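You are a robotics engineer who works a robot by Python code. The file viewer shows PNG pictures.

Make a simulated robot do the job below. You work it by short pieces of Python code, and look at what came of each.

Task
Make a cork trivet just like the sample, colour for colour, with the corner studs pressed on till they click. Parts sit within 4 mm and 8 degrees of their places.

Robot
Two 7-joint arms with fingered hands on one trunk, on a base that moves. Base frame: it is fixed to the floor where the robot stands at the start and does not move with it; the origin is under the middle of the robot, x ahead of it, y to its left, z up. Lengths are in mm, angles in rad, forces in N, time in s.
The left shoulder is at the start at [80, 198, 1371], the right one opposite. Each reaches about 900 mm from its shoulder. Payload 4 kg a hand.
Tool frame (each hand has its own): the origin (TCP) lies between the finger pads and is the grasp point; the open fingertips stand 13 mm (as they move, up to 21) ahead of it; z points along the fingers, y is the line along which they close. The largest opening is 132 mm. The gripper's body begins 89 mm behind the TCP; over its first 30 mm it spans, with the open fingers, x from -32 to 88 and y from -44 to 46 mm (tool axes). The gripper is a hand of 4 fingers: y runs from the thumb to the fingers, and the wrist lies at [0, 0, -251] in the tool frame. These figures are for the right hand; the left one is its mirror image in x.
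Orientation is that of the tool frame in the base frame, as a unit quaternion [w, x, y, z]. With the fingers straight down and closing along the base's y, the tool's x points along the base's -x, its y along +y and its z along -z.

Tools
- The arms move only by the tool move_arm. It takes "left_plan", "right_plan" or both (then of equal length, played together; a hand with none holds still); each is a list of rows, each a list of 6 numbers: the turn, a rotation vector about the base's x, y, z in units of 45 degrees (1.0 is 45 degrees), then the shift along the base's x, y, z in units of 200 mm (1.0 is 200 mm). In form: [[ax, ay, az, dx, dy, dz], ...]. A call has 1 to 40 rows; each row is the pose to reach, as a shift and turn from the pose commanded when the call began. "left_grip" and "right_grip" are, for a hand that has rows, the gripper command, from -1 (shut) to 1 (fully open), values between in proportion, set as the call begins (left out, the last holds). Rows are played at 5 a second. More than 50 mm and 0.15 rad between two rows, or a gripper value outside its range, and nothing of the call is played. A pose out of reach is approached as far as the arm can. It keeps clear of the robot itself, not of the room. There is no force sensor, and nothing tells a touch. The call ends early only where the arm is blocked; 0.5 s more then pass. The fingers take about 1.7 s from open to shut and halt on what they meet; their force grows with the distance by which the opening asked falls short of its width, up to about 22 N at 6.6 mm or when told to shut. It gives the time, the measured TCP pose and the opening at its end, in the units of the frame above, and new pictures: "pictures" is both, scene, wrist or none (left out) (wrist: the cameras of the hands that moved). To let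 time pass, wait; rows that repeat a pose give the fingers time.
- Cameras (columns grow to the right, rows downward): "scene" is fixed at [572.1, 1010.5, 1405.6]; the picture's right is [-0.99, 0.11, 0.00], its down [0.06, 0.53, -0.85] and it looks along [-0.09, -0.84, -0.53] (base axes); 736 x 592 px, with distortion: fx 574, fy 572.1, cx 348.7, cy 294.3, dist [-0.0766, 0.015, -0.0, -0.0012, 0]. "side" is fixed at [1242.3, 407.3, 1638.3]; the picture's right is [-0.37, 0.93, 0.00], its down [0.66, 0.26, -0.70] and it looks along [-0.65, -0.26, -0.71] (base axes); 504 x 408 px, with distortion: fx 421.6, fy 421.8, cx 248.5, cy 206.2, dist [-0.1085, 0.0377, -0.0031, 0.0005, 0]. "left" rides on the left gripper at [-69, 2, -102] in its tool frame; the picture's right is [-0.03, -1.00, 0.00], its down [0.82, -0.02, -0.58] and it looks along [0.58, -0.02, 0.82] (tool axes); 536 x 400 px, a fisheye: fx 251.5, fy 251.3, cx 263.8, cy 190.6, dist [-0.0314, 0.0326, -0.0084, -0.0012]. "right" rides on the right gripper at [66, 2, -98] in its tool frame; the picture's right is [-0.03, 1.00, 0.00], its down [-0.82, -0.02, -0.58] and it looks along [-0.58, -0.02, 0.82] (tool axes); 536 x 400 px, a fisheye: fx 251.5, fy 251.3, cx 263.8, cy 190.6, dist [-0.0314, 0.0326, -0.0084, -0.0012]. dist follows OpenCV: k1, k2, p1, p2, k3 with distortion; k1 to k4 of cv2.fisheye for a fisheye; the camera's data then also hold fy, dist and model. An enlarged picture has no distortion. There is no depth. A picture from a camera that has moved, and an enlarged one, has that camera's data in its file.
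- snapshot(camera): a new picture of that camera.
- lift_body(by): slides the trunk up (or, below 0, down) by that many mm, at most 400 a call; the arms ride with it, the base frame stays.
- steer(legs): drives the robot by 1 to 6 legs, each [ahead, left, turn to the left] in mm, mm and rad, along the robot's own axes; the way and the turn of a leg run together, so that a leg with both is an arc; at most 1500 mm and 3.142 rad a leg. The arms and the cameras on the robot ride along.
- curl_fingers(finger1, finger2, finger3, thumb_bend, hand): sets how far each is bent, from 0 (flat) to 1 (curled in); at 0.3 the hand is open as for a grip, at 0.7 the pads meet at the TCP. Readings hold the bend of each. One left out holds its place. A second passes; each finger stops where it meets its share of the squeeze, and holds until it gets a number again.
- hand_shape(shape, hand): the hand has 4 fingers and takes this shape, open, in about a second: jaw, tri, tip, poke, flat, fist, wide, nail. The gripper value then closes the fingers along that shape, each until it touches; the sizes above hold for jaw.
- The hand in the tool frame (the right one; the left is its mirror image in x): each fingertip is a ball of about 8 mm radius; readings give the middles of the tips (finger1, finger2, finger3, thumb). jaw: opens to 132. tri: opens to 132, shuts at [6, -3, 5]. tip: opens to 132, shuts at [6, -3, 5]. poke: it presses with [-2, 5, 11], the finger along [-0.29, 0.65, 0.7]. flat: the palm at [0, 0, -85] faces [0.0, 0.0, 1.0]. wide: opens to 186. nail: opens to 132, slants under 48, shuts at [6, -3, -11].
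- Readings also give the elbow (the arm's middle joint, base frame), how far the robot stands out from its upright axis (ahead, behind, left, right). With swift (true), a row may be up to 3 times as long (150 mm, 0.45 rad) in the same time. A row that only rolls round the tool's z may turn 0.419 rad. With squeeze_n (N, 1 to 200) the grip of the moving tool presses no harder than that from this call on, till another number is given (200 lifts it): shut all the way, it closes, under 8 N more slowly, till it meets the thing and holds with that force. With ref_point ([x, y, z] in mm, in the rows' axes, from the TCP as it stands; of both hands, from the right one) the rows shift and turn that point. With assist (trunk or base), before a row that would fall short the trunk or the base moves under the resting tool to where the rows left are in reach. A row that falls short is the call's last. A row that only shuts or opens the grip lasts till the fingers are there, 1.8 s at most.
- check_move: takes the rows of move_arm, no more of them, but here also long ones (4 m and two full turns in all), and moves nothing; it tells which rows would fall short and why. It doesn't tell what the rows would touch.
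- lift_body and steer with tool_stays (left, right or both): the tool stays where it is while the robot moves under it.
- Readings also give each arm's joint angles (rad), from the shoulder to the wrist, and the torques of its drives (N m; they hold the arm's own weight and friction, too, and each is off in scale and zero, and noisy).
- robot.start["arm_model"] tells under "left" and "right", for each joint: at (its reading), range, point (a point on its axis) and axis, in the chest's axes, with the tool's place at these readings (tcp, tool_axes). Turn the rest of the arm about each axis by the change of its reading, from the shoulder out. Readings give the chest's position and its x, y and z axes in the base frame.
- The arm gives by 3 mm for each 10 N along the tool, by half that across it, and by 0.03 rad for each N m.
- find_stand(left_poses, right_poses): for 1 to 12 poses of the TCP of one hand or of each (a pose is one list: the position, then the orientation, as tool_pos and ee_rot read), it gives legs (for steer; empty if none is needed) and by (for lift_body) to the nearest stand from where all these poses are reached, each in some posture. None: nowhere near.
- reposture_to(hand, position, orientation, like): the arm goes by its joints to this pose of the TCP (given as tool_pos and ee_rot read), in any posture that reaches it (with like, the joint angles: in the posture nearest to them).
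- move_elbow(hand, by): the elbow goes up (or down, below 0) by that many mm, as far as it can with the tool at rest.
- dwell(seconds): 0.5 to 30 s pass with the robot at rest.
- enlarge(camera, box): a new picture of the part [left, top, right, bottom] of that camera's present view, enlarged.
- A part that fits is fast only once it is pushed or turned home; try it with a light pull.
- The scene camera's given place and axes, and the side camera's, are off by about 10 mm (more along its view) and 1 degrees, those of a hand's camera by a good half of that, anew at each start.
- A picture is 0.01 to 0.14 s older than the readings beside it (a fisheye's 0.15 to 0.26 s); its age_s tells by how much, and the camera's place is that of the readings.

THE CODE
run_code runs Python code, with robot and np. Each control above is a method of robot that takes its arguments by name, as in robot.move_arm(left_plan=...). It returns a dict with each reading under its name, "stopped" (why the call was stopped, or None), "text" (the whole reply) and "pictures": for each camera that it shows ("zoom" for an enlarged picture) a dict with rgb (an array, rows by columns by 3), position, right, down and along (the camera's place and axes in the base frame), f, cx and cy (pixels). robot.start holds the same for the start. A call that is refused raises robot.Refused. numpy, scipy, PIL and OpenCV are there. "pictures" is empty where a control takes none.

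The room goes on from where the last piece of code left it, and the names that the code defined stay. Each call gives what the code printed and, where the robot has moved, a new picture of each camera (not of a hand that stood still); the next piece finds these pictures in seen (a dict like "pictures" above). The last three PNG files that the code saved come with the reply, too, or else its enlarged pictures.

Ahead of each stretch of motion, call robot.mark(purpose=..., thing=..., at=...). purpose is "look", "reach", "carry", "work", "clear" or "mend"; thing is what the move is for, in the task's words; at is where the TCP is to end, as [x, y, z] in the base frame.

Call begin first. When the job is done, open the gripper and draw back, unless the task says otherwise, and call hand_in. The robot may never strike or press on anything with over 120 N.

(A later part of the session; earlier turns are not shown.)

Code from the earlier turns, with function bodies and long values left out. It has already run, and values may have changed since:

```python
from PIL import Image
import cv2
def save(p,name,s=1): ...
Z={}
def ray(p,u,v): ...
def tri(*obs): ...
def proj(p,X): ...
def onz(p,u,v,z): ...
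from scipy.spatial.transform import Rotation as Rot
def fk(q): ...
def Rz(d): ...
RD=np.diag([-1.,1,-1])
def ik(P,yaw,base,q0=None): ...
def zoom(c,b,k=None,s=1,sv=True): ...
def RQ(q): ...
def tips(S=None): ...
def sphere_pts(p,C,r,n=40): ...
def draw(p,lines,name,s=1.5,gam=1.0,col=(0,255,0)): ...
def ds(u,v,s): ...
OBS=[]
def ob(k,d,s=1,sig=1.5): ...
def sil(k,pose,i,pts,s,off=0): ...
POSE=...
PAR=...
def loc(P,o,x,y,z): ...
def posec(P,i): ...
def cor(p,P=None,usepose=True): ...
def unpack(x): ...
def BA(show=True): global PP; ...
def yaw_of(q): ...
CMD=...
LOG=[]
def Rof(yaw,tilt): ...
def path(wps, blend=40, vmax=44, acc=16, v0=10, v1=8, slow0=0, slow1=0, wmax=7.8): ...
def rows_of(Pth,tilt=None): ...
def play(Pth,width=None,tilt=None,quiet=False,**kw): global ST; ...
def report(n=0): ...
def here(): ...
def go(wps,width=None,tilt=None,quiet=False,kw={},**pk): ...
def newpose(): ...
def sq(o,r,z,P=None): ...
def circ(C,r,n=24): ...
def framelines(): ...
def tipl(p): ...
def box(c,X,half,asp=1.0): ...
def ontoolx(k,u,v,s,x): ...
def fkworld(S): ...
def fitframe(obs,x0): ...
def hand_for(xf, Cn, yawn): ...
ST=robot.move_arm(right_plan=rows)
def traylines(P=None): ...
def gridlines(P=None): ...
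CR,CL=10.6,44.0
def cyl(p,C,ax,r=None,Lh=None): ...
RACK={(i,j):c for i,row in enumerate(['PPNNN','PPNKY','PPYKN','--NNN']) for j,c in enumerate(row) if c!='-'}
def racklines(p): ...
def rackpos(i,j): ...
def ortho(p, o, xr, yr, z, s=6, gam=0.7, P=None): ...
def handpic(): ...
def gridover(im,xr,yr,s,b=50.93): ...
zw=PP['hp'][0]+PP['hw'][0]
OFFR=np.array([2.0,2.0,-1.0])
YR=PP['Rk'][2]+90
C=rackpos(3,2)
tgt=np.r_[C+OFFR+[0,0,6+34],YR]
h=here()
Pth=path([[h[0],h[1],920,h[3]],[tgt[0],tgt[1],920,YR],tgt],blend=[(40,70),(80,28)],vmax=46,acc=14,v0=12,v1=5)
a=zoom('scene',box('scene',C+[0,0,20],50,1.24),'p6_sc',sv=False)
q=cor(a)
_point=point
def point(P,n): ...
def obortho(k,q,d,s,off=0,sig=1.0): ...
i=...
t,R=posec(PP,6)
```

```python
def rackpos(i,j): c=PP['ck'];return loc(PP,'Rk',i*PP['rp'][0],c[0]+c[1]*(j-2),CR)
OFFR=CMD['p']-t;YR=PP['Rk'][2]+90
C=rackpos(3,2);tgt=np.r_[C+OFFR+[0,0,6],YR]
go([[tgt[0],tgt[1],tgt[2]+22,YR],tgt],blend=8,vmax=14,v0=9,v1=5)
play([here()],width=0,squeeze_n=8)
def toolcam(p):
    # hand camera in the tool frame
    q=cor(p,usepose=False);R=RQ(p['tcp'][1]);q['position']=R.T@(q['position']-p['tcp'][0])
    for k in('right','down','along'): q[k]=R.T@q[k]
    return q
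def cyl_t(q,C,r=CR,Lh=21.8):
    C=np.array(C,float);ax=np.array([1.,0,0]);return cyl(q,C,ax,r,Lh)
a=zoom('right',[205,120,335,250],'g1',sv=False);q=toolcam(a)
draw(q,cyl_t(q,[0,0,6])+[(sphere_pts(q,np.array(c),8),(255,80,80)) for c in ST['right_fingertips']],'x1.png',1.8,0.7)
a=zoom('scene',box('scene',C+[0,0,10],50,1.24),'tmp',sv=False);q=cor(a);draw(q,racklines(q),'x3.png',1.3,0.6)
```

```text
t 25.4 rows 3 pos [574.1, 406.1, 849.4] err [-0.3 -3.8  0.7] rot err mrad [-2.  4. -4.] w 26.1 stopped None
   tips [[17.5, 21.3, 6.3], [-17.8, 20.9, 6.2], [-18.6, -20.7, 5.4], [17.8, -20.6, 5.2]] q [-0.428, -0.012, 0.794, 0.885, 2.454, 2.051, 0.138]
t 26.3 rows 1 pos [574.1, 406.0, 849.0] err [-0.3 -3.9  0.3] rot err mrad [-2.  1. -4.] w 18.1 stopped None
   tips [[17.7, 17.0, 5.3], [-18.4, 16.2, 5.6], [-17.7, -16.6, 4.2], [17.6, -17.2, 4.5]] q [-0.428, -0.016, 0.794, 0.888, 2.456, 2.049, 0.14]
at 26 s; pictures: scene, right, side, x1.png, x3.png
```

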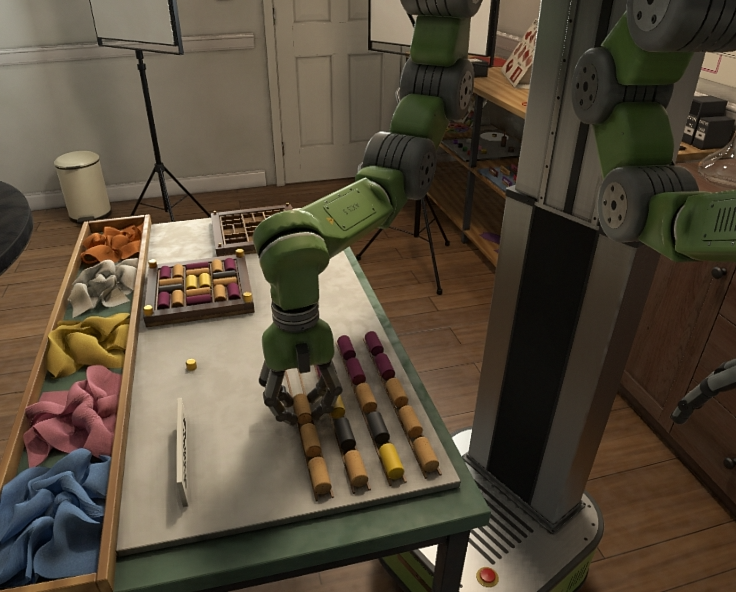

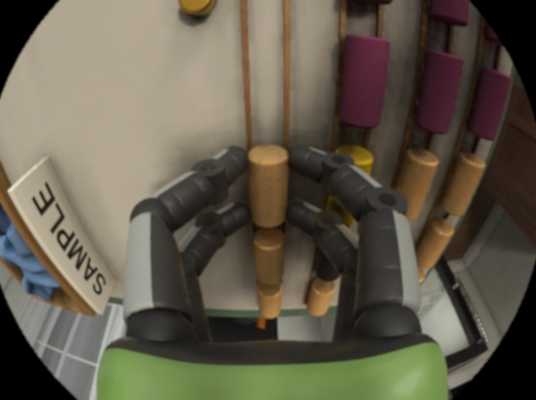

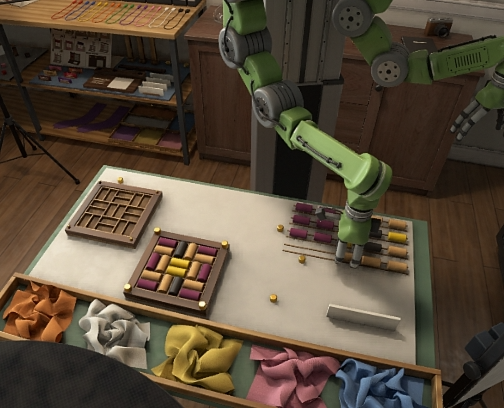

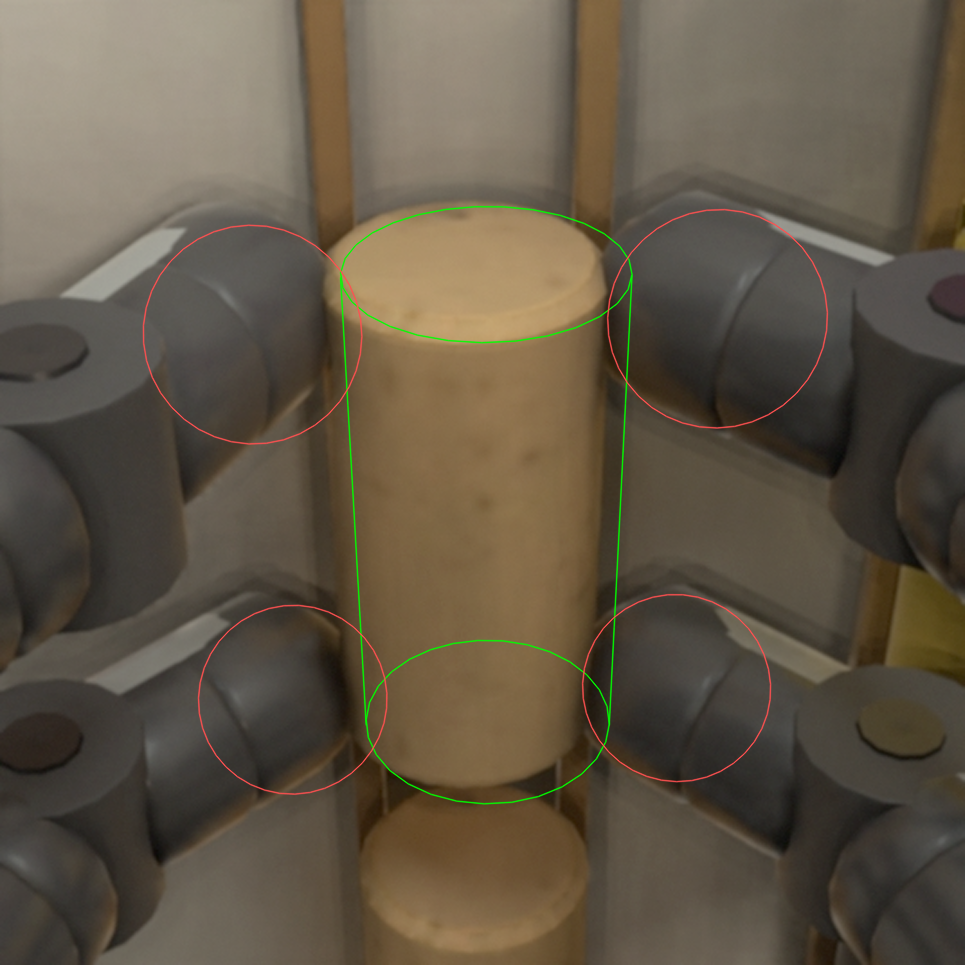

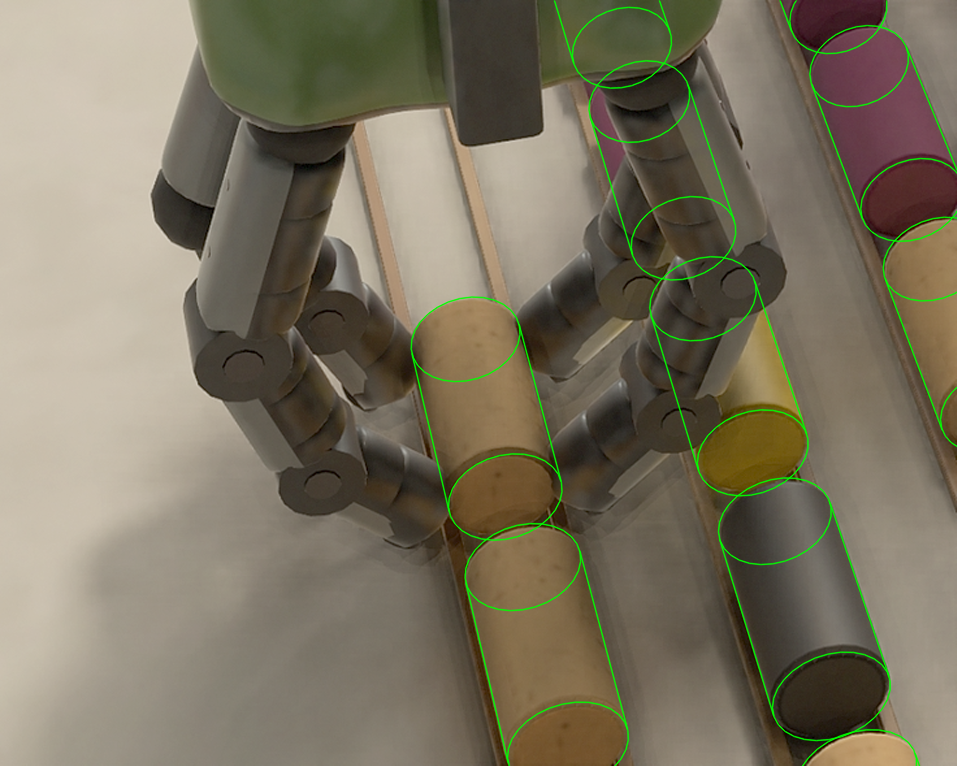

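```python
B=PP['b'][0];ZP=PP['z0'][0]+PP['hp'][0];zw=PP['hp'][0]+PP['hw'][0]
OFFT={'y':np.array([0.3,2.3,-2.5]),'x':np.array([0.3,2.3,-2.5])}
def pocket(px,py): return loc(PP,'T',px*B/4,py*B/4,PP['hp'][0])   # in quarters of a block
ZC=908
def carry(px,py,ax,H,inhand,name):
    yaw=PP['T'][2]+(90 if ax=='y' else 0)
    tr=pocket(px,py)+[0,0,H+5]-Rz(yaw)@RD@np.r_[inhand[:2],0]
    tgt=np.r_[tr+OFFT[ax],yaw];h=here()
    robot.mark(purpose='carry',thing=name+' cork',at=[float(v) for v in tr])
    play(path([[h[0],h[1],ZC,h[3]],[tgt[0],tgt[1],ZC,yaw],tgt],blend=[(34,80),(80,min(28,ZC-tgt[2]-8))],vmax=46,acc=14,v0=12,v1=4))
    return tr
def placeview(px,py,ax,inhand,name='x1.png',s=7,W=62):
    # top view round the pocket at the walls' tops, drawn as if the hand stood where it was told to
    a=handpic();a['tcp']=(np.array(ST['right_tool_pos']),np.array(ST['right_ee_rot']))
    q=toolcam(a);R=CMD['R'];t=CMD['p']-OFFT[ax];q['position']=t+R@q['position']
    for k in('right','down','along'): q[k]=R@q[k]
    cx,cy=px*B/4,py*B/4
    xr=(cx-W-(25 if ax=='x' else 0),cx+W-(25 if ax=='x' else 0));yr=(cy-W-(25 if ax=='y' else 0),cy+W-(25 if ax=='y' else 0))
    im=gridover(ortho(q,'T',xr,yr,zw,s),xr,yr,s,B);Image.fromarray(im).save(name)
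    return q
inh=np.array([0.3,-1.0,6])
tr=carry(-1,-4,'y',25,inh,'natural')
q=placeview(-1,-4,'y',inh)
a=zoom('right',[205,120,335,250],'g1',sv=False);q=toolcam(a)
draw(q,cyl_t(q,[0,0,6]),'x2.png',1.5,0.7)
a=zoom('scene',[195,165,325,270],'tmp',sv=False);q=cor(a);draw(q,cyl(q,pocket(-1,-4)+[0,0,24],Rz(PP['T'][2])@[0,1,0]),'x3.png',1.4,0.7)
```

```text
t 31.5 rows 18 pos [650.4, -249.1, 870.3] err [ 0.1 -3.9  0.5] rot err mrad [ 6. -2.  0.] w 18.1 stopped None
   tips [[17.7, 17.0, 5.3], [-18.4, 16.2, 5.6], [-18.2, -16.0, 4.1], [18.1, -15.5, 5.0]] q [1.241, -0.126, 1.021, 0.787, 2.442, 2.077, -1.56]
at 31 s; pictures: scene, right, side, x1.png, x2.png, x3.png
```

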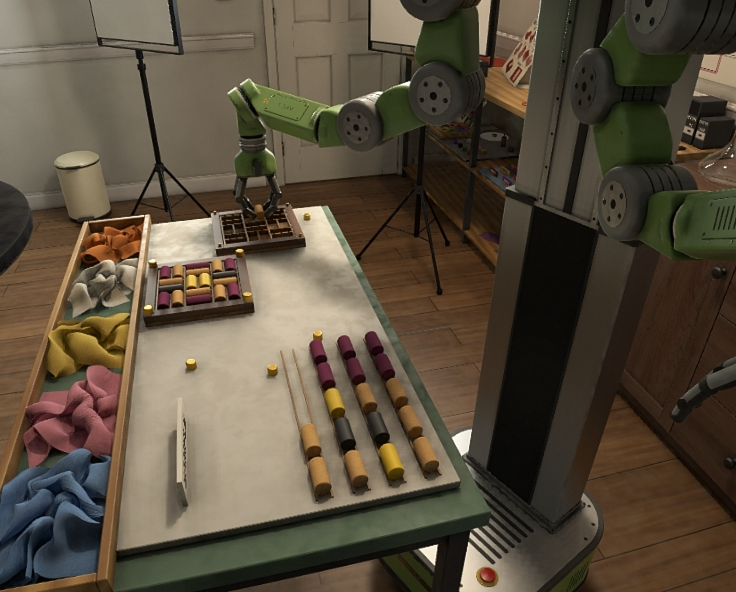

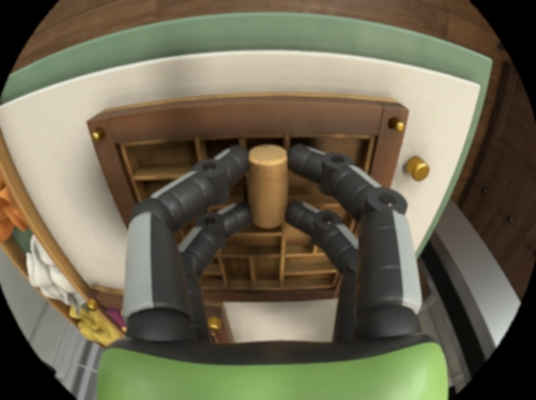

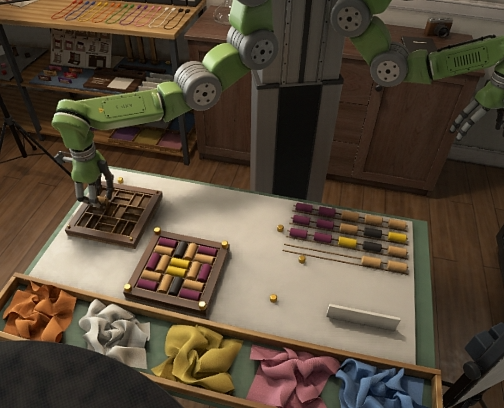

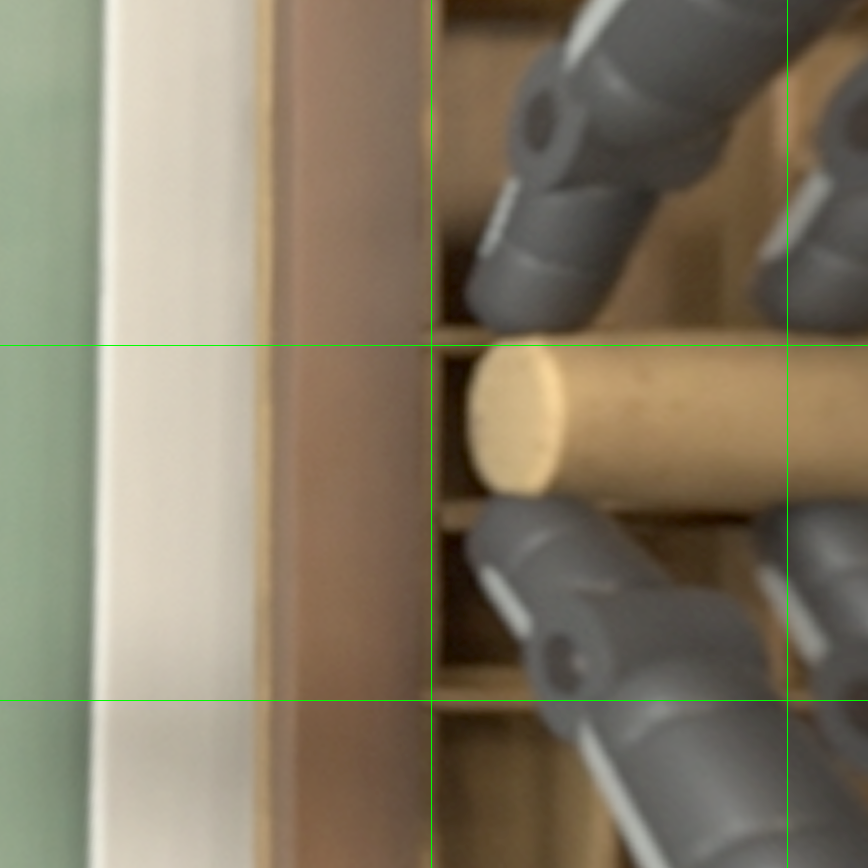

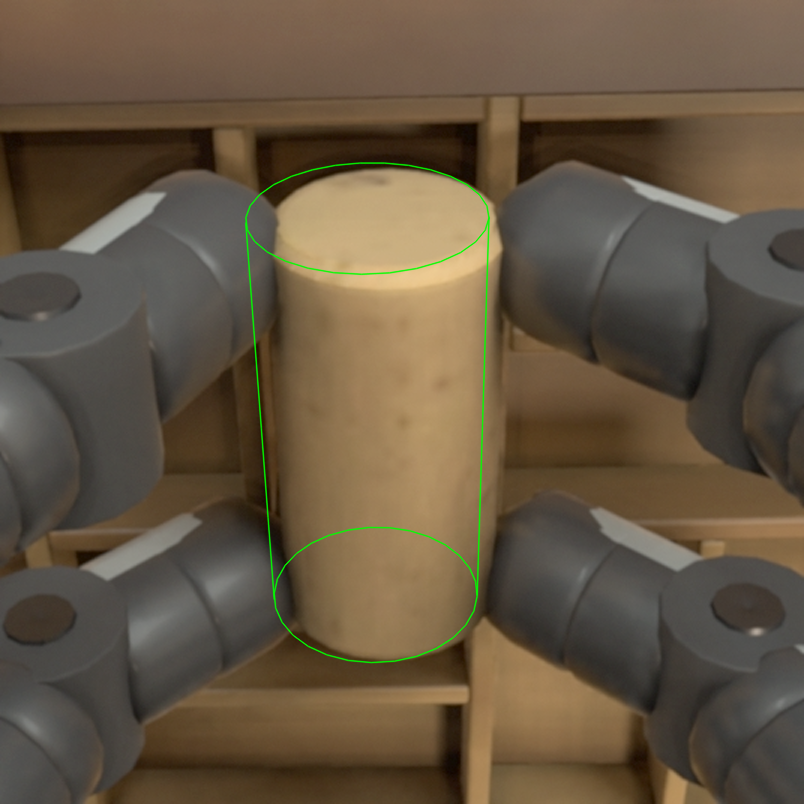

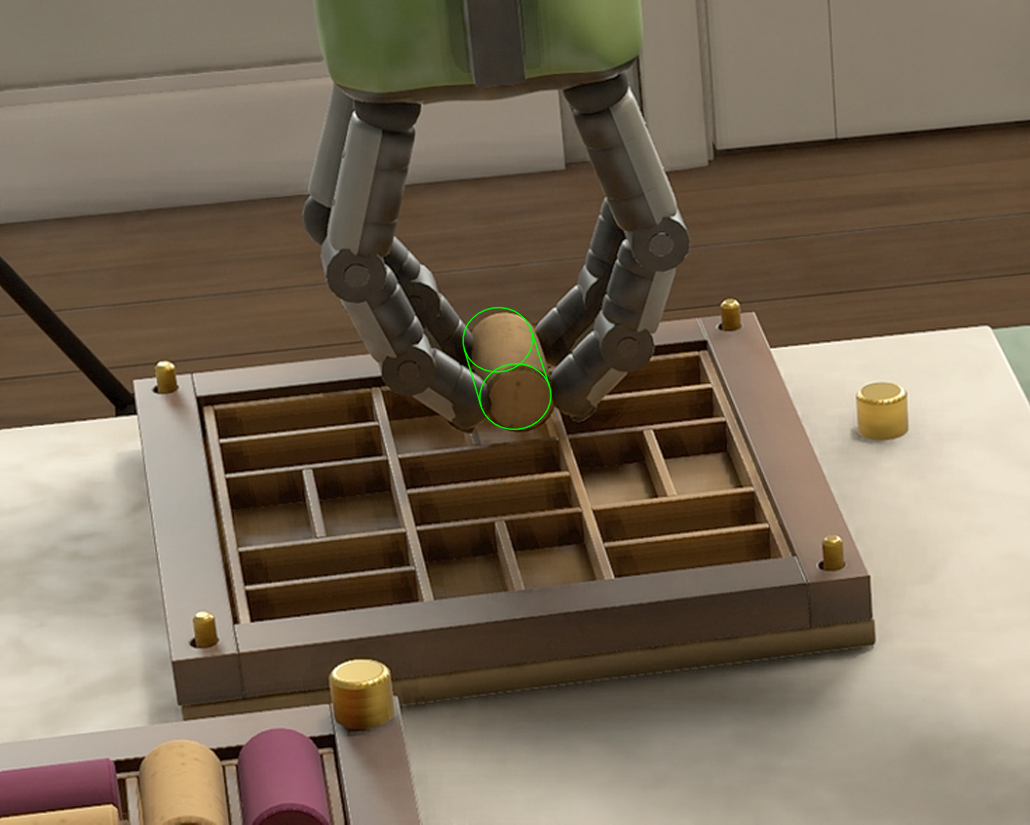

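```python
for k,p in Z.items():
    if p.get('cam')=='right':
        R=RQ(p['tcp'][1]);print(k,R.T@(p['position']-p['tcp'][0]),np.round(R.T@p['along'],4).tolist(),np.round(R.T@p['right'],4).tolist(),p['age_s'])
r=robot.snapshot(camera='right');p=r['pictures']['right'];R=RQ(ST['right_ee_rot']);print(R.T@(p['position']-ST['right_tool_pos']))
```

```text
g [ 64.3    3.03 -98.22] [-0.5774, -0.0173, 0.8162] [-0.0262, 0.9996, 0.0025] 0.204
h [ 64.3    3.03 -98.22] [-0.5774, -0.0173, 0.8162] [-0.0262, 0.9996, 0.0025] 0.204
i [ 64.3    3.03 -98.22] [-0.5774, -0.0173, 0.8162] [-0.0262, 0.9996, 0.0025] 0.204
r [ 64.3    3.03 -98.22] [-0.5774, -0.0173, 0.8162] [-0.0262, 0.9996, 0.0025] 0.204
u [ 65.8    0.67 -98.1 ] [-0.578, -0.0156, 0.8159] [-0.0263, 0.9997, 0.0005] 0.222
v [ 65.8    0.67 -98.1 ] [-0.578, -0.0156, 0.8159] [-0.0263, 0.9997, 0.0005] 0.222
w [ 65.8    0.67 -98.1 ] [-0.578, -0.0156, 0.8159] [-0.0263, 0.9997, 0.0005] 0.222
ft_r1 [ 65.8    0.67 -98.1 ] [-0.578, -0.0156, 0.8159] [-0.0263, 0.9997, 0.0005] 0.222
ft_r2 [ 65.8    0.67 -98.1 ] [-0.578, -0.0156, 0.8159] [-0.0263, 0.9997, 0.0005] 0.222
p2_r [ 63.62   2.32 -99.23] [-0.5768, -0.0157, 0.8167] [-0.0271, 0.9997, 0.0] 0.23
p2_r2 [ 63.62   2.32 -99.23] [-0.5768, -0.0157, 0.8167] [-0.0271, 0.9997, 0.0] 0.23
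p2_r3 [ 63.62   2.32 -99.23] [-0.5768, -0.0157, 0.8167] [-0.0271, 0.9997, 0.0] 0.23
p3_r [ 64.71   1.5  -97.23] [-0.5771, -0.0155, 0.8165] [-0.0252, 0.9996, 0.001] 0.2
p3_r2 [ 64.71   1.5  -97.23] [-0.5771, -0.0155, 0.8165] [-0.0252, 0.9996, 0.001] 0.2
p4_r0 [ 63.58   2.17 -96.98] [-0.5782, -0.016, 0.8158] [-0.0266, 0.9996, 0.0008] 0.217
p4_r1 [ 63.58   2.17 -96.98] [-0.5782, -0.016, 0.8158] [-0.0266, 0.9996, 0.0008] 0.217
p5_r0 [ 63.6    0.56 -98.31] [-0.5757, -0.0125, 0.8175] [-0.0222, 0.9997, -0.0003] 0.221
p5_a [ 65.98   1.71 -97.84] [-0.5768, -0.0138, 0.8168] [-0.0234, 0.9997, 0.0004] 0.216
p5_f [ 65.98   1.71 -97.84] [-0.5768, -0.0138, 0.8168] [-0.0234, 0.9997, 0.0004] 0.216
p6_a [ 64.42   2.24 -98.69] [-0.5776, -0.0161, 0.8161] [-0.0258, 0.9997, 0.0014] 0.209
g1 [ 63.83   2.56 -97.86] [-0.5752, -0.0132, 0.818] [-0.026, 0.9997, -0.0022] 0.224
[ 63.83   2.56 -97.86]
at 31 s; pictures: none, as the robot has not moved
```

```python
ks=['g','u','p2_r','p3_r','p4_r0','p5_r0','p5_a','p6_a','g1']
MP=np.mean([RQ(Z[k]['tcp'][1]).T@(Z[k]['position']-Z[k]['tcp'][0]) for k in ks],0)
MR=Rot.from_matrix([RQ(Z[k]['tcp'][1]).T@np.c_[Z[k]['right'],Z[k]['down'],Z[k]['along']] for k in ks]).mean().as_matrix()
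def campose(p):
    R=np.c_[p['right'],p['down'],p['along']]@MR.T;return p['position']-R@MP,R
def cor(p,P=None,usepose=True,pose=None):
    P=P or PP;q=dict(p);c=p['cam']
    if c=='right':
        d=P['he'];pl=MP+d[:3];Ml=Rot.from_rotvec(d[3:]).as_matrix()@MR
        if pose is not None: t,Rt=pose
        elif usepose and 'pose' in p: t,Rt=posec(P,p['pose'])
        else: t,Rt=p['tcp'][0],RQ(p['tcp'][1])
        pos=t+Rt@pl;M=Rt@Ml
    else:
        M=np.c_[p['right'],p['down'],p['along']]
        d=P[c];pos=p['position']+d[:3];M=Rot.from_rotvec(d[3:]).as_matrix()@M
    q['position']=pos;q['right'],q['down'],q['along']=M.T
    return q
def toolcam(p): return cor(p,pose=(np.zeros(3),np.eye(3)))
i=newpose()
a=Z['g1'];a['pose']=i;Z['p7_a']=a
ob('p7_a',{'G10':(502,106),'G11':(488,529)},1.5,2)
BA()
for i,k,c in [(2,'p2_r',LOG[0][0]),(4,'p4_r0',LOG[4][0]),(5,'p5_a',LOG[7][0]),(6,'p6_a',LOG[8][0]),(7,'p7_a',LOG[-1][0])]:
    t=posec(PP,i)[0];print(i,'cmd-true',c['p']-t,'reading-true',POSE[i][0]-t,'camdata-true',campose(Z[k])[0]-t)
B=PP['b'][0];ZP=PP['z0'][0]+PP['hp'][0];zw=PP['hp'][0]+PP['hw'][0]
q=toolcam(a);draw(q,cyl_t(q,[0,0,6])+[(sphere_pts(q,np.array(c),8),(255,80,80)) for c in ST['right_fingertips']],'x2.png',1.5,0.7)
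a=zoom('right',[85,80,435,300],'p7_b',sv=False);a['pose']=7;q=cor(a);draw(q,gridlines()+traylines()[1:5],'x1.png',2.2,0.7)
```

```text
scene [-1.2089, 2.0895, 10.4382, -0.0003, -0.0078, 0.0012] +- [1.8 1.9 1.4]
side [5.4418, 0.4228, 12.52, 0.0057, 0.0072, -0.0039] +- [2.1 2.2 2. ]
he [17.5086, -3.2535, -11.8986, -0.0049, -0.008, -0.0033] +- [0.4 0.4 0.4]
pose0 [1.3047, 0.4038, -1.2867, -0.0003, 0.0003, -0.0006] +- [0.9 1.1 0.8]
pose1 [1.2365, -3.6387, -0.9804, -0.0064, -0.0009, 0.0014] +- [0.9 1.2 0.8]
z0 [832.83] +- [0.8]
F [691.05, 468.8, 6.47] +- [1.1 1.2 0.1]
T [656.71, -197.62, 8.35] +- [0.8 0.9 0.1]
S [759.75, 48.22, 7.42] +- [0.8 1.  0.1]
Rk [456.09, 234.86, 7.53] +- [0.8 1.1 0.1]
s [87.38] +- [0.2]
o [96.58] +- [0.2]
fi [78.78] +- [0.2]
g [77.56] +- [0.3]
hF [13.42] +- [0.3]
hp [8.71] +- [0.4]
hw [10.55] +- [0.3]
hpin [21.49] +- [0.4]
hs [12.52] +- [0.3]
rp [46.82, 9.89, 306.67, 2.46] +- [0.1 0.1 0.5]
st0 [538.09, -262.39] +- [1.  1.5]
st1 [542.59, 227.63] +- [0.9 1.1]
st2 [618.19, 307.27] +- [0.9 1.1]
st3 [747.53, 278.79] +- [1.1 1.4]
sg0 [741.57, 400.82, 877.32] +- [1.1 1.3 1. ]
sg1 [721.3, 549.02, 877.13] +- [1.2 1.4 1. ]
rtip [7.97] +- [0.2]
pose2 [0.859, -0.9376, 0.4282, -0.0006, 0.0023, 0.0002] +- [1.  1.2 0.8]
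pose3 [0.0, 0.0, 0.0, 0.0, -0.0, -0.0] +- [2. 3. 2.]
pose4 [0.066, -0.8545, 0.4538, -0.0003, 0.0003, 0.0017] +- [0.9 1.1 1.1]
pose5 [-0.0498, 0.2366, 0.844, -0.0008, -0.0018, 0.0005] +- [0.8 1.  0.8]
pose6 [0.2451, 1.5142, 0.8669, 0.0047, 0.0011, 0.0018] +- [1.  1.2 0.8]
b [50.85] +- [0.2]
ck [152.95, 61.78, 21.85] +- [0.3 0.1 0.3]
pose7 [-0.7831, 0.642, 0.5863, 0.0001, 0.0002, -0.0004] +- [0.8 0.9 0.9]
rms 0.6976055781205875
  out ('w', 'p++') [ 3.39 -0.88]
  out ('p6_a', 'C21a') [-0.39  3.66]
sil [-0.13 -0.35 -0.36  0.11  0.06 -0.18 -0.27  0.07  0.92  0.65  0.18  0.01 -0.38 -0.45 -0.27  0.47]
2 cmd-true [-0.86  4.68  0.46] reading-true [-0.86  0.94 -0.43] camdata-true [-0.12  1.41  0.73]
4 cmd-true [ 0.51  5.16 -2.25] reading-true [-0.07  0.85 -0.45] camdata-true [ 0.88  1.23 -1.43]
5 cmd-true [ 0.1   2.99 -1.62] reading-true [ 0.05 -0.24 -0.84] camdata-true [-1.51 -0.47 -1.07]
6 cmd-true [-0.31  4.41 -1.3 ] reading-true [-0.25 -1.51 -0.87] camdata-true [-0.52 -1.46 -0.17]
7 cmd-true [ 0.63  3.27 -1.08] reading-true [ 0.78 -0.64 -0.59] camdata-true [-0.19 -0.4  -0.94]
at 31 s; pictures: x2.png, x1.png
```

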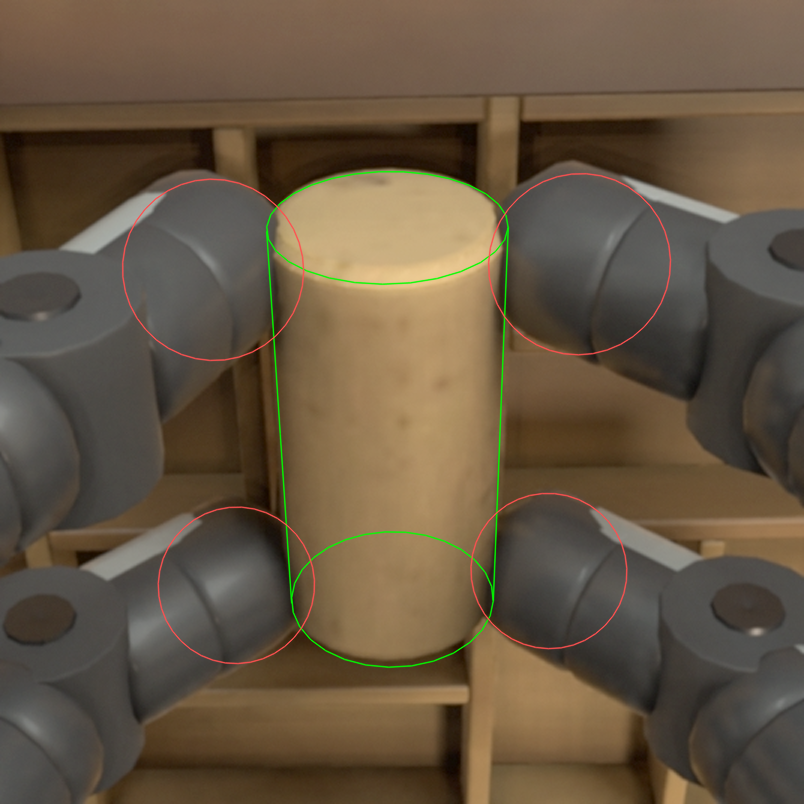

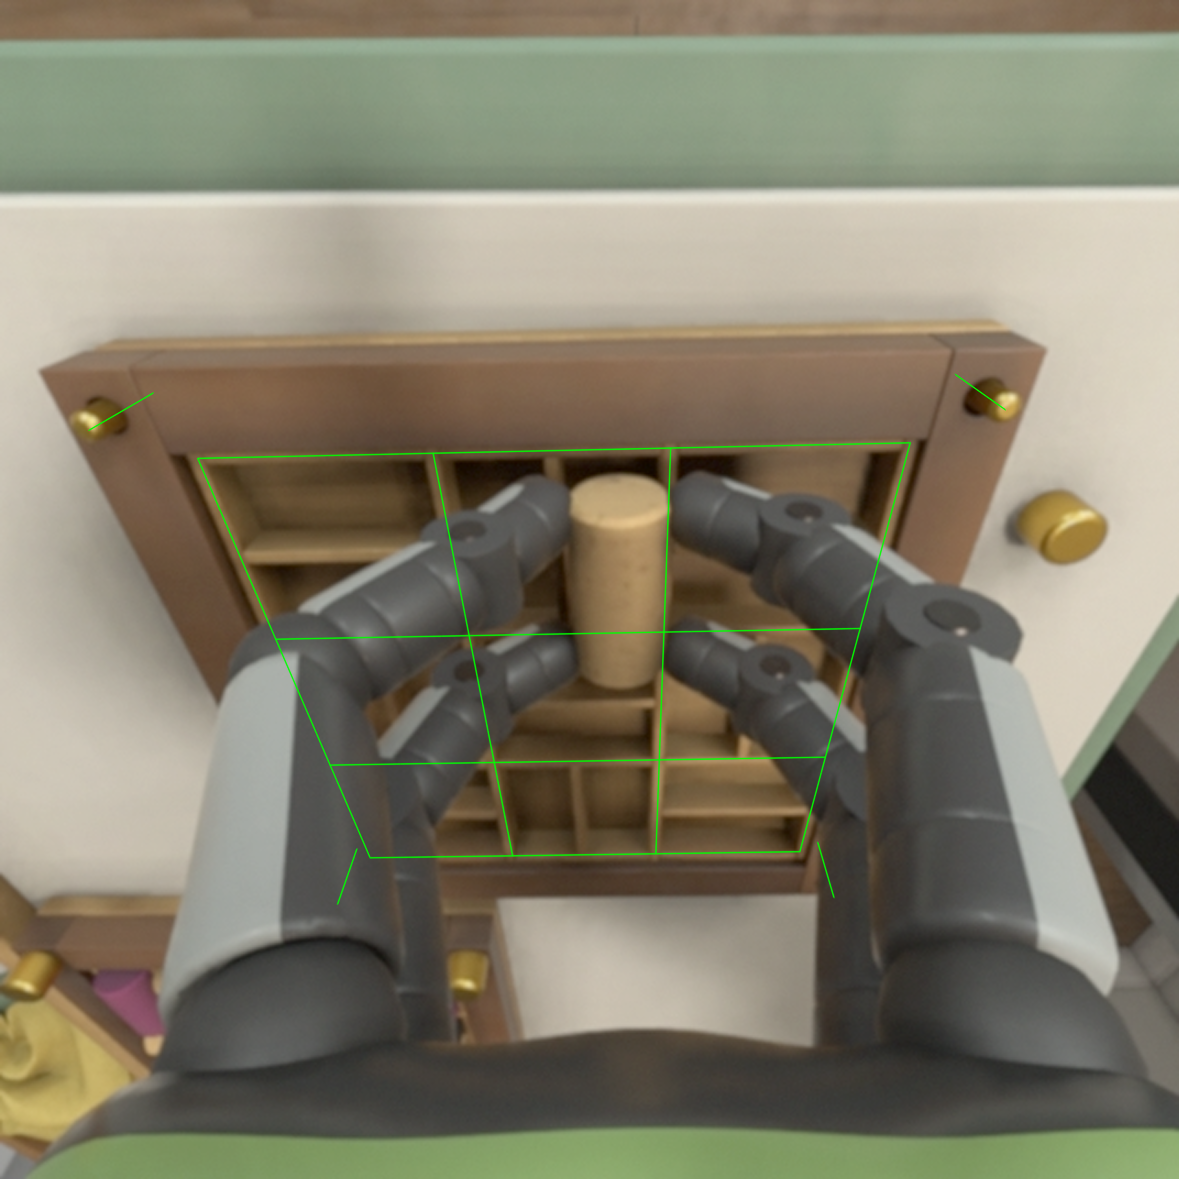

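```python
OFFR=np.array([-0.3,4.4,-1.3]);OFFT={'y':np.array([0.6,3.3,-1.1]),'x':np.array([0.2,3.6,-1.6])};YR=PP['Rk'][2]+90
tgt=np.r_[pocket(-1,-4)+[0,0,26]+OFFT['y'],PP['T'][2]+90];print(tgt-here())
play([tgt])
robot.mark(purpose='clear',thing='natural cork',at=[float(v) for v in CMD['p']])
play([here()],width=27)
def seatview(name='x3.png'):
    a=zoom('scene',[200,180,323,270],'tmp',sv=False);b=zoom('side',[62,170,166,255],'tmp2',sv=False)
    Image.fromarray(np.hstack([draw(a,[],None,1.0,0.7),cv2.resize(draw(b,[],None,1.5,0.7),(728,589))])).save(name)
seatview()
a=zoom('right',[195,110,345,260],'g1',sv=False);draw(a,[],'x2.png',1.3,0.7)
```

```text
[ 1.87 -1.3  -3.37  0.02]
t 32.1 rows 1 pos [652.6, -248.9, 866.1] err [ 0.5 -2.4 -0.3] rot err mrad [ 6. -2.  0.] w 18.1 stopped None
   tips [[17.7, 17.0, 5.3], [-18.4, 16.2, 5.6], [-18.2, -16.0, 4.1], [18.1, -15.5, 5.0]] q [1.241, -0.11, 1.005, 0.78, 2.449, 2.065, -1.555]
t 33.2 rows 1 pos [652.5, -248.8, 866.1] err [ 0.4 -2.3 -0.3] rot err mrad [ 6. -2.  0.] w 25.9 stopped None
   tips [[17.9, 21.7, 5.7], [-18.5, 21.1, 6.5], [-17.3, -20.5, 5.3], [17.7, -21.9, 4.7]] q [1.241, -0.11, 1.005, 0.78, 2.449, 2.065, -1.553]
at 33 s; pictures: scene, right, side, x3.png, x2.png
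```

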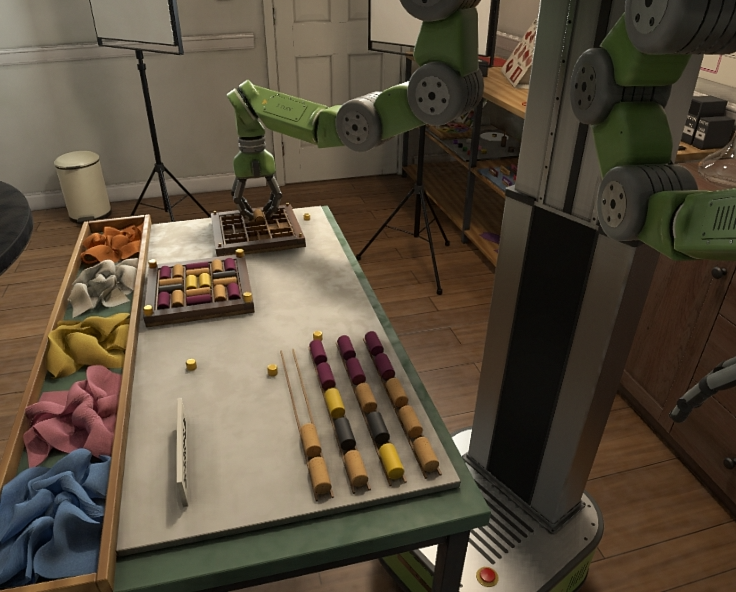

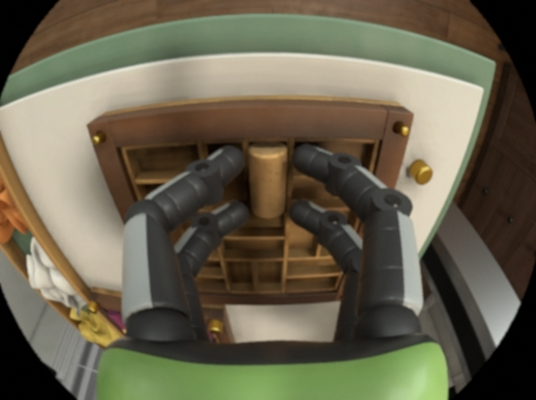

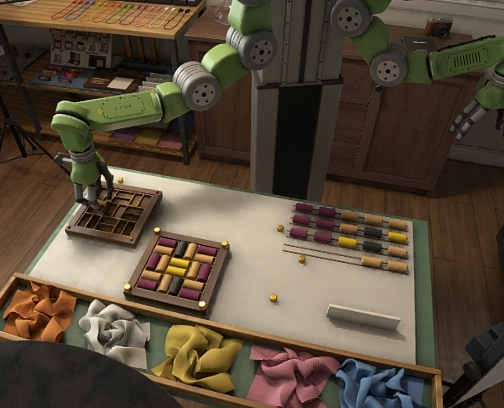

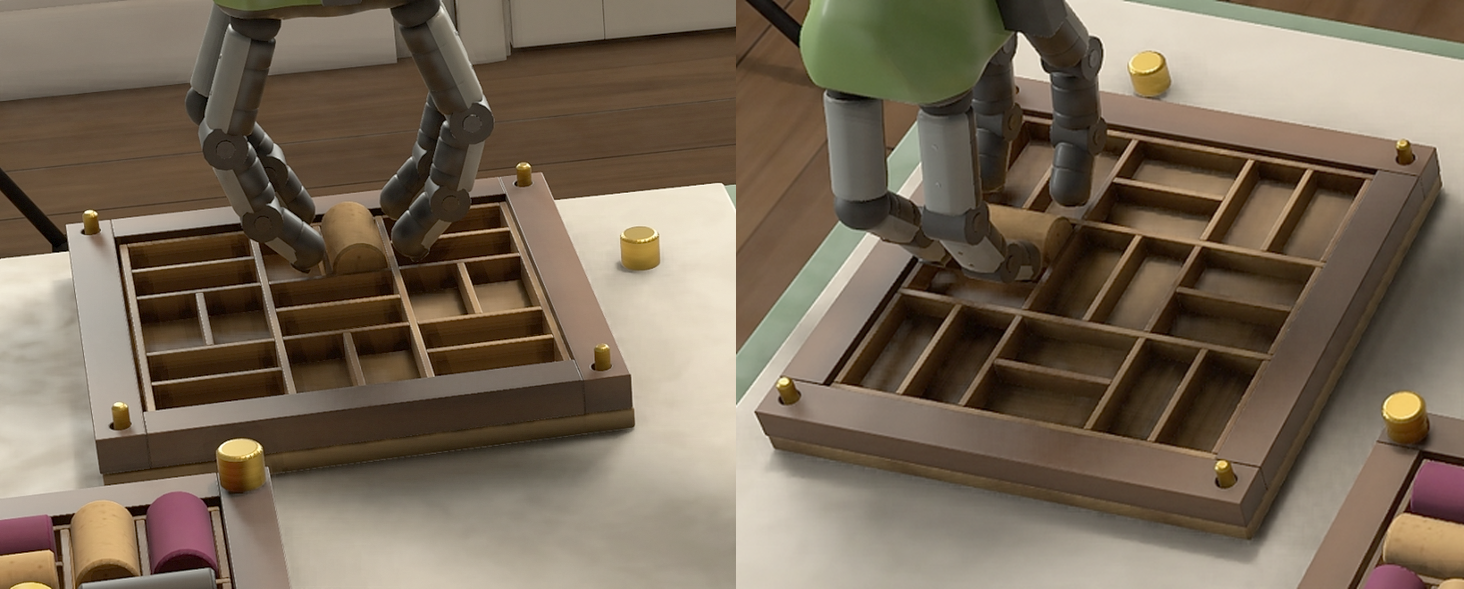

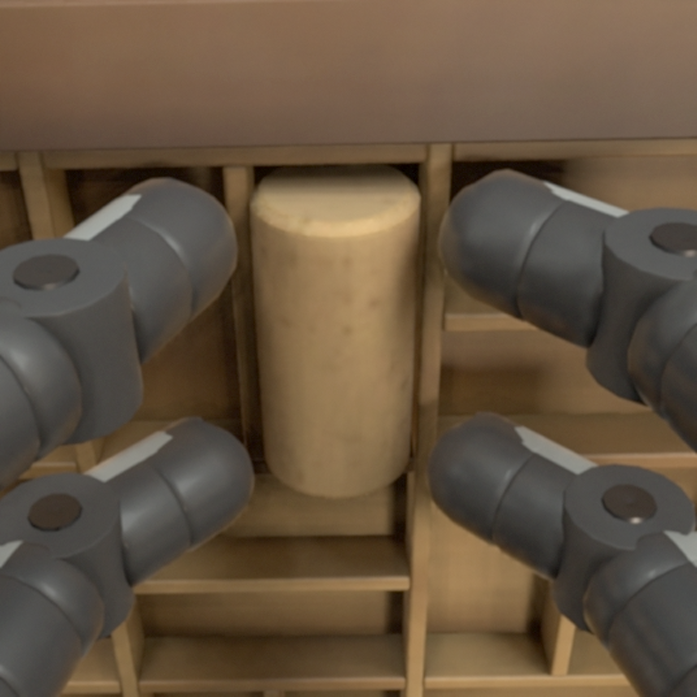

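```python
NAME={'P':'purple','N':'natural','K':'black','Y':'yellow'}
PLACED={(-1,-4):('y','N')};del RACK[(3,2)]
def pick(i,j):
    C=rackpos(i,j);side=0
    if (i-1,j) in RACK: side+=0.5
    if (i+1,j) in RACK: side-=0.5
    tgt=np.r_[C+OFFR+[0,0,6]+Rz(PP['Rk'][2])@[side,0,0],YR];h=here()
    robot.mark(purpose='reach',thing=NAME[RACK[i,j]]+' cork',at=[float(v) for v in C+[0,0,6]])
    play(path([[h[0],h[1],ZC,h[3]],[tgt[0],tgt[1],ZC,YR],tgt],blend=[(min(30,ZC-h[2]-8),80),(80,32)],vmax=46,acc=14,v0=12,v1=5,slow1=4),quiet=True)
    e=np.array(ST['right_tool_pos'])-CMD['p']
    play([here()],width=0,squeeze_n=8,quiet=True)
    print('pick',i,j,'err',np.round(e,1),'w',ST['right_width'],'tips',np.array(ST['right_fingertips'])[:,1])
    assert 16.5<ST['right_width']<20.5
    return RACK.pop((i,j))
def inhandview():
    a=zoom('right',[218,130,318,240],'g1',sv=False);q=toolcam(a)
    im=draw(a,[],None,1.1,0.6)
    # marks for the ends of the cork's top line, every 1 mm of shift along it
    for e in (21.85-1.1,-21.85+1.1):
        for k in range(-3,4):
            u,v=(proj(q,[e+k,0,6-10.4])[0]+.5)*1.1-.5
            cv2.line(im,(int(u-(40 if k==0 else 12)),int(round(v))),(int(u+(40 if k==0 else 12)),int(round(v))),(0,255,0),1)
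    return im
def trayview(px,py,ax,s=4.2,W=70):
    a=handpic();q=cor(a,pose=(CMD['p']-OFFT[ax],CMD['R']))
    cx,cy=px*B/4-(25 if ax=='x' else 0),py*B/4-(25 if ax=='y' else 0)
    xr=(cx-W,cx+W);yr=(cy-W,cy+W)
    im=ortho(q,'T',xr,yr,zw,s)
    for k in range(4):
        c=(k-1.5)*B
        for t in np.arange(-1.5*B,1.5*B,2.0):
            for (X,Y) in ((c,t),(t,c)): cv2.circle(im,(int(round((Y-yr[0])*s*16)),int(round((X-xr[0])*s*16))),12,(0,255,0),-1,cv2.LINE_AA,4)
    return im
def stack(ims,name='x1.png'):
    h=max(i.shape[0] for i in ims);Image.fromarray(np.hstack([np.pad(i,((0,h-i.shape[0]),(0,4),(0,0))) for i in ims])).save(name)
def carry(px,py,ax,H,name,inhand=(0,0)):
    yaw=PP['T'][2]+(90 if ax=='y' else 0)
    tr=pocket(px,py)+[0,0,H+5]-Rz(yaw)@RD@np.r_[inhand[:2],0]
    tgt=np.r_[tr+OFFT[ax],yaw];h=here()
    robot.mark(purpose='carry',thing=NAME[name]+' cork',at=[float(v) for v in tr])
    play(path([[h[0],h[1],ZC,h[3]],[tgt[0],tgt[1],ZC,yaw],tgt],blend=[(34,80),(80,min(28,ZC-tgt[2]-10))],vmax=46,acc=14,v0=12,v1=4,slow1=2),quiet=True)
    print('place',px,py,'reading-wanted',np.round(np.array(ST['right_tool_pos'])-tr,1),'w',ST['right_width'],'t',ST['time'])
    PLACED[px,py]=(ax,name)
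def release():
    robot.mark(purpose='clear',thing='cork',at=[float(v) for v in CMD['p']]);play([here()],width=27,quiet=True)
def placedlines(q): return [l for (px,py),(ax,n) in PLACED.items() for l in cyl(q,pocket(px,py)+[0,0,10.5],Rz(PP['T'][2])@([0,1,0] if ax=='y' else [1,0,0]),10.5,21.5)]
def seatims(lines=True):
    a=zoom('scene',[200,180,323,270],'tmp',sv=False);b=zoom('side',[62,170,166,255],'tmp2',sv=False);qa,qb=cor(a),cor(b)
    return [draw(qa,placedlines(qa) if lines else [],None,1.0,0.7),draw(qb,placedlines(qb) if lines else [],None,1.45,0.7)]
c=pick(2,2);stack(seatims(),'x2.png')
carry(0,1,'x',23,c)
stack([inhandview(),trayview(0,1,'x')])
```

```text
t 35.3 rows 19 pos [620.7, -81.9, 908.9] err [  91.6 -485.1   60.8] rot err mrad [-5. -6. 14.] w 26.3 stopped stopped in row 7 (right hand): the arm was blocked (arm near the robot's body); the commanded pose is now the measured one
   tips [[17.8, 22.1, 5.6], [-17.6, 21.5, 5.9], [-17.3, -20.5, 5.3], [17.7, -21.9, 4.7]] q [0.899, -0.674, 1.276, 1.227, 2.299, 2.299, -1.358]
Traceback (most recent call last):
  File "code35", line 51, in <module>
    c=pick(2,2);stack(seatims(),'x2.png')
  File "code35", line 10, in pick
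    play(path([[h[0],h[1],ZC,h[3]],[tgt[0],tgt[1],ZC,YR],tgt],blend=[(min(30,ZC-h[2]-8),80),(80,32)],vmax=46,acc=14,v0=12,v1=5,slow1=4),quiet=True)
    ~~~~^^^^^^^^^^^^^^^^^^^^^^^^^^^^^^^^^^^^^^^^^^^^^^^^^^^^^^^^^^^^^^^^^^^^^^^^^^^^^^^^^^^^^^^^^^^^^^^^^^^^^^^^^^^^^^^^^^^^^^^^^^^^^^^^^^^^^^^^^^^
  File "code12", line 39, in play
    if ST['stopped']: raise RuntimeError(ST['text'])
                      ^^^^^^^^^^^^^^^^^^^^^^^^^^^^^^
RuntimeError: time: 35.3
left_tool_pos: [117.6, 670.1, 987.1]
left_ee_rot: [-0.001, -0.261, 0.965, 0.001]
left_width: 131.9
left_shape: jaw
left_bend: [0.3, 0.3, 0.3, 0.3]
left_fingertips: [[-17.6, 73.8, 5.5], [18.2, 74.0, 5.1], [17.3, -74.5, 4.4], [-17.5, -73.9, 4.9]]
left_joint angles: [1.04, -0.784, 1.372, 1.468, 1.866, 2.84, 2.398]
left_joint torques: [-0.86, 4.53, 13.33, 5.31, -0.02, -0.1, 0.06]
left_elbow: [115.0, 384.0, 1126.8]
right_tool_pos: [620.7, -81.9, 908.9]
right_ee_rot: [0.0, 0.757, -0.654, 0.004]
right_width: 26.3
right_shape: jaw
right_bend: [0.62, 0.62, 0.62, 0.62]
right_fingertips: [[17.8, 22.1, 5.6], [-17.6, 21.5, 5.9], [-17.3, -20.5, 5.3], [17.7, -21.9, 4.7]]
right_joint angles: [0.899, -0.674, 1.276, 1.227, 2.299, 2.299, -1.358]
right_joint torques: [-0.5, 5.16, 7.53, 5.71, -0.04, -0.09, -0.05]
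right_elbow: [334.8, 31.5, 1115.9]
right joints allow a turn about the tool's z of: [4.712, -1.745]
trunk travel left (down, up): [-776.0, 64.0]
robot x, y, heading: [144.4, 168.2, 0.527]
stands out: [349.0, 275.0, 531.0, 544.0]
chest position: [149.4, 167.9, 1366.2]
chest axes: [[0.8637, 0.504, -0.0009], [-0.504, 0.8637, 0.0011], [0.0013, -0.0005, 1.0]]
stopped in row 7 (right hand): the arm was blocked (arm near the robot's body); the commanded pose is now the measured one
at 35 s; pictures: scene, right, side
```

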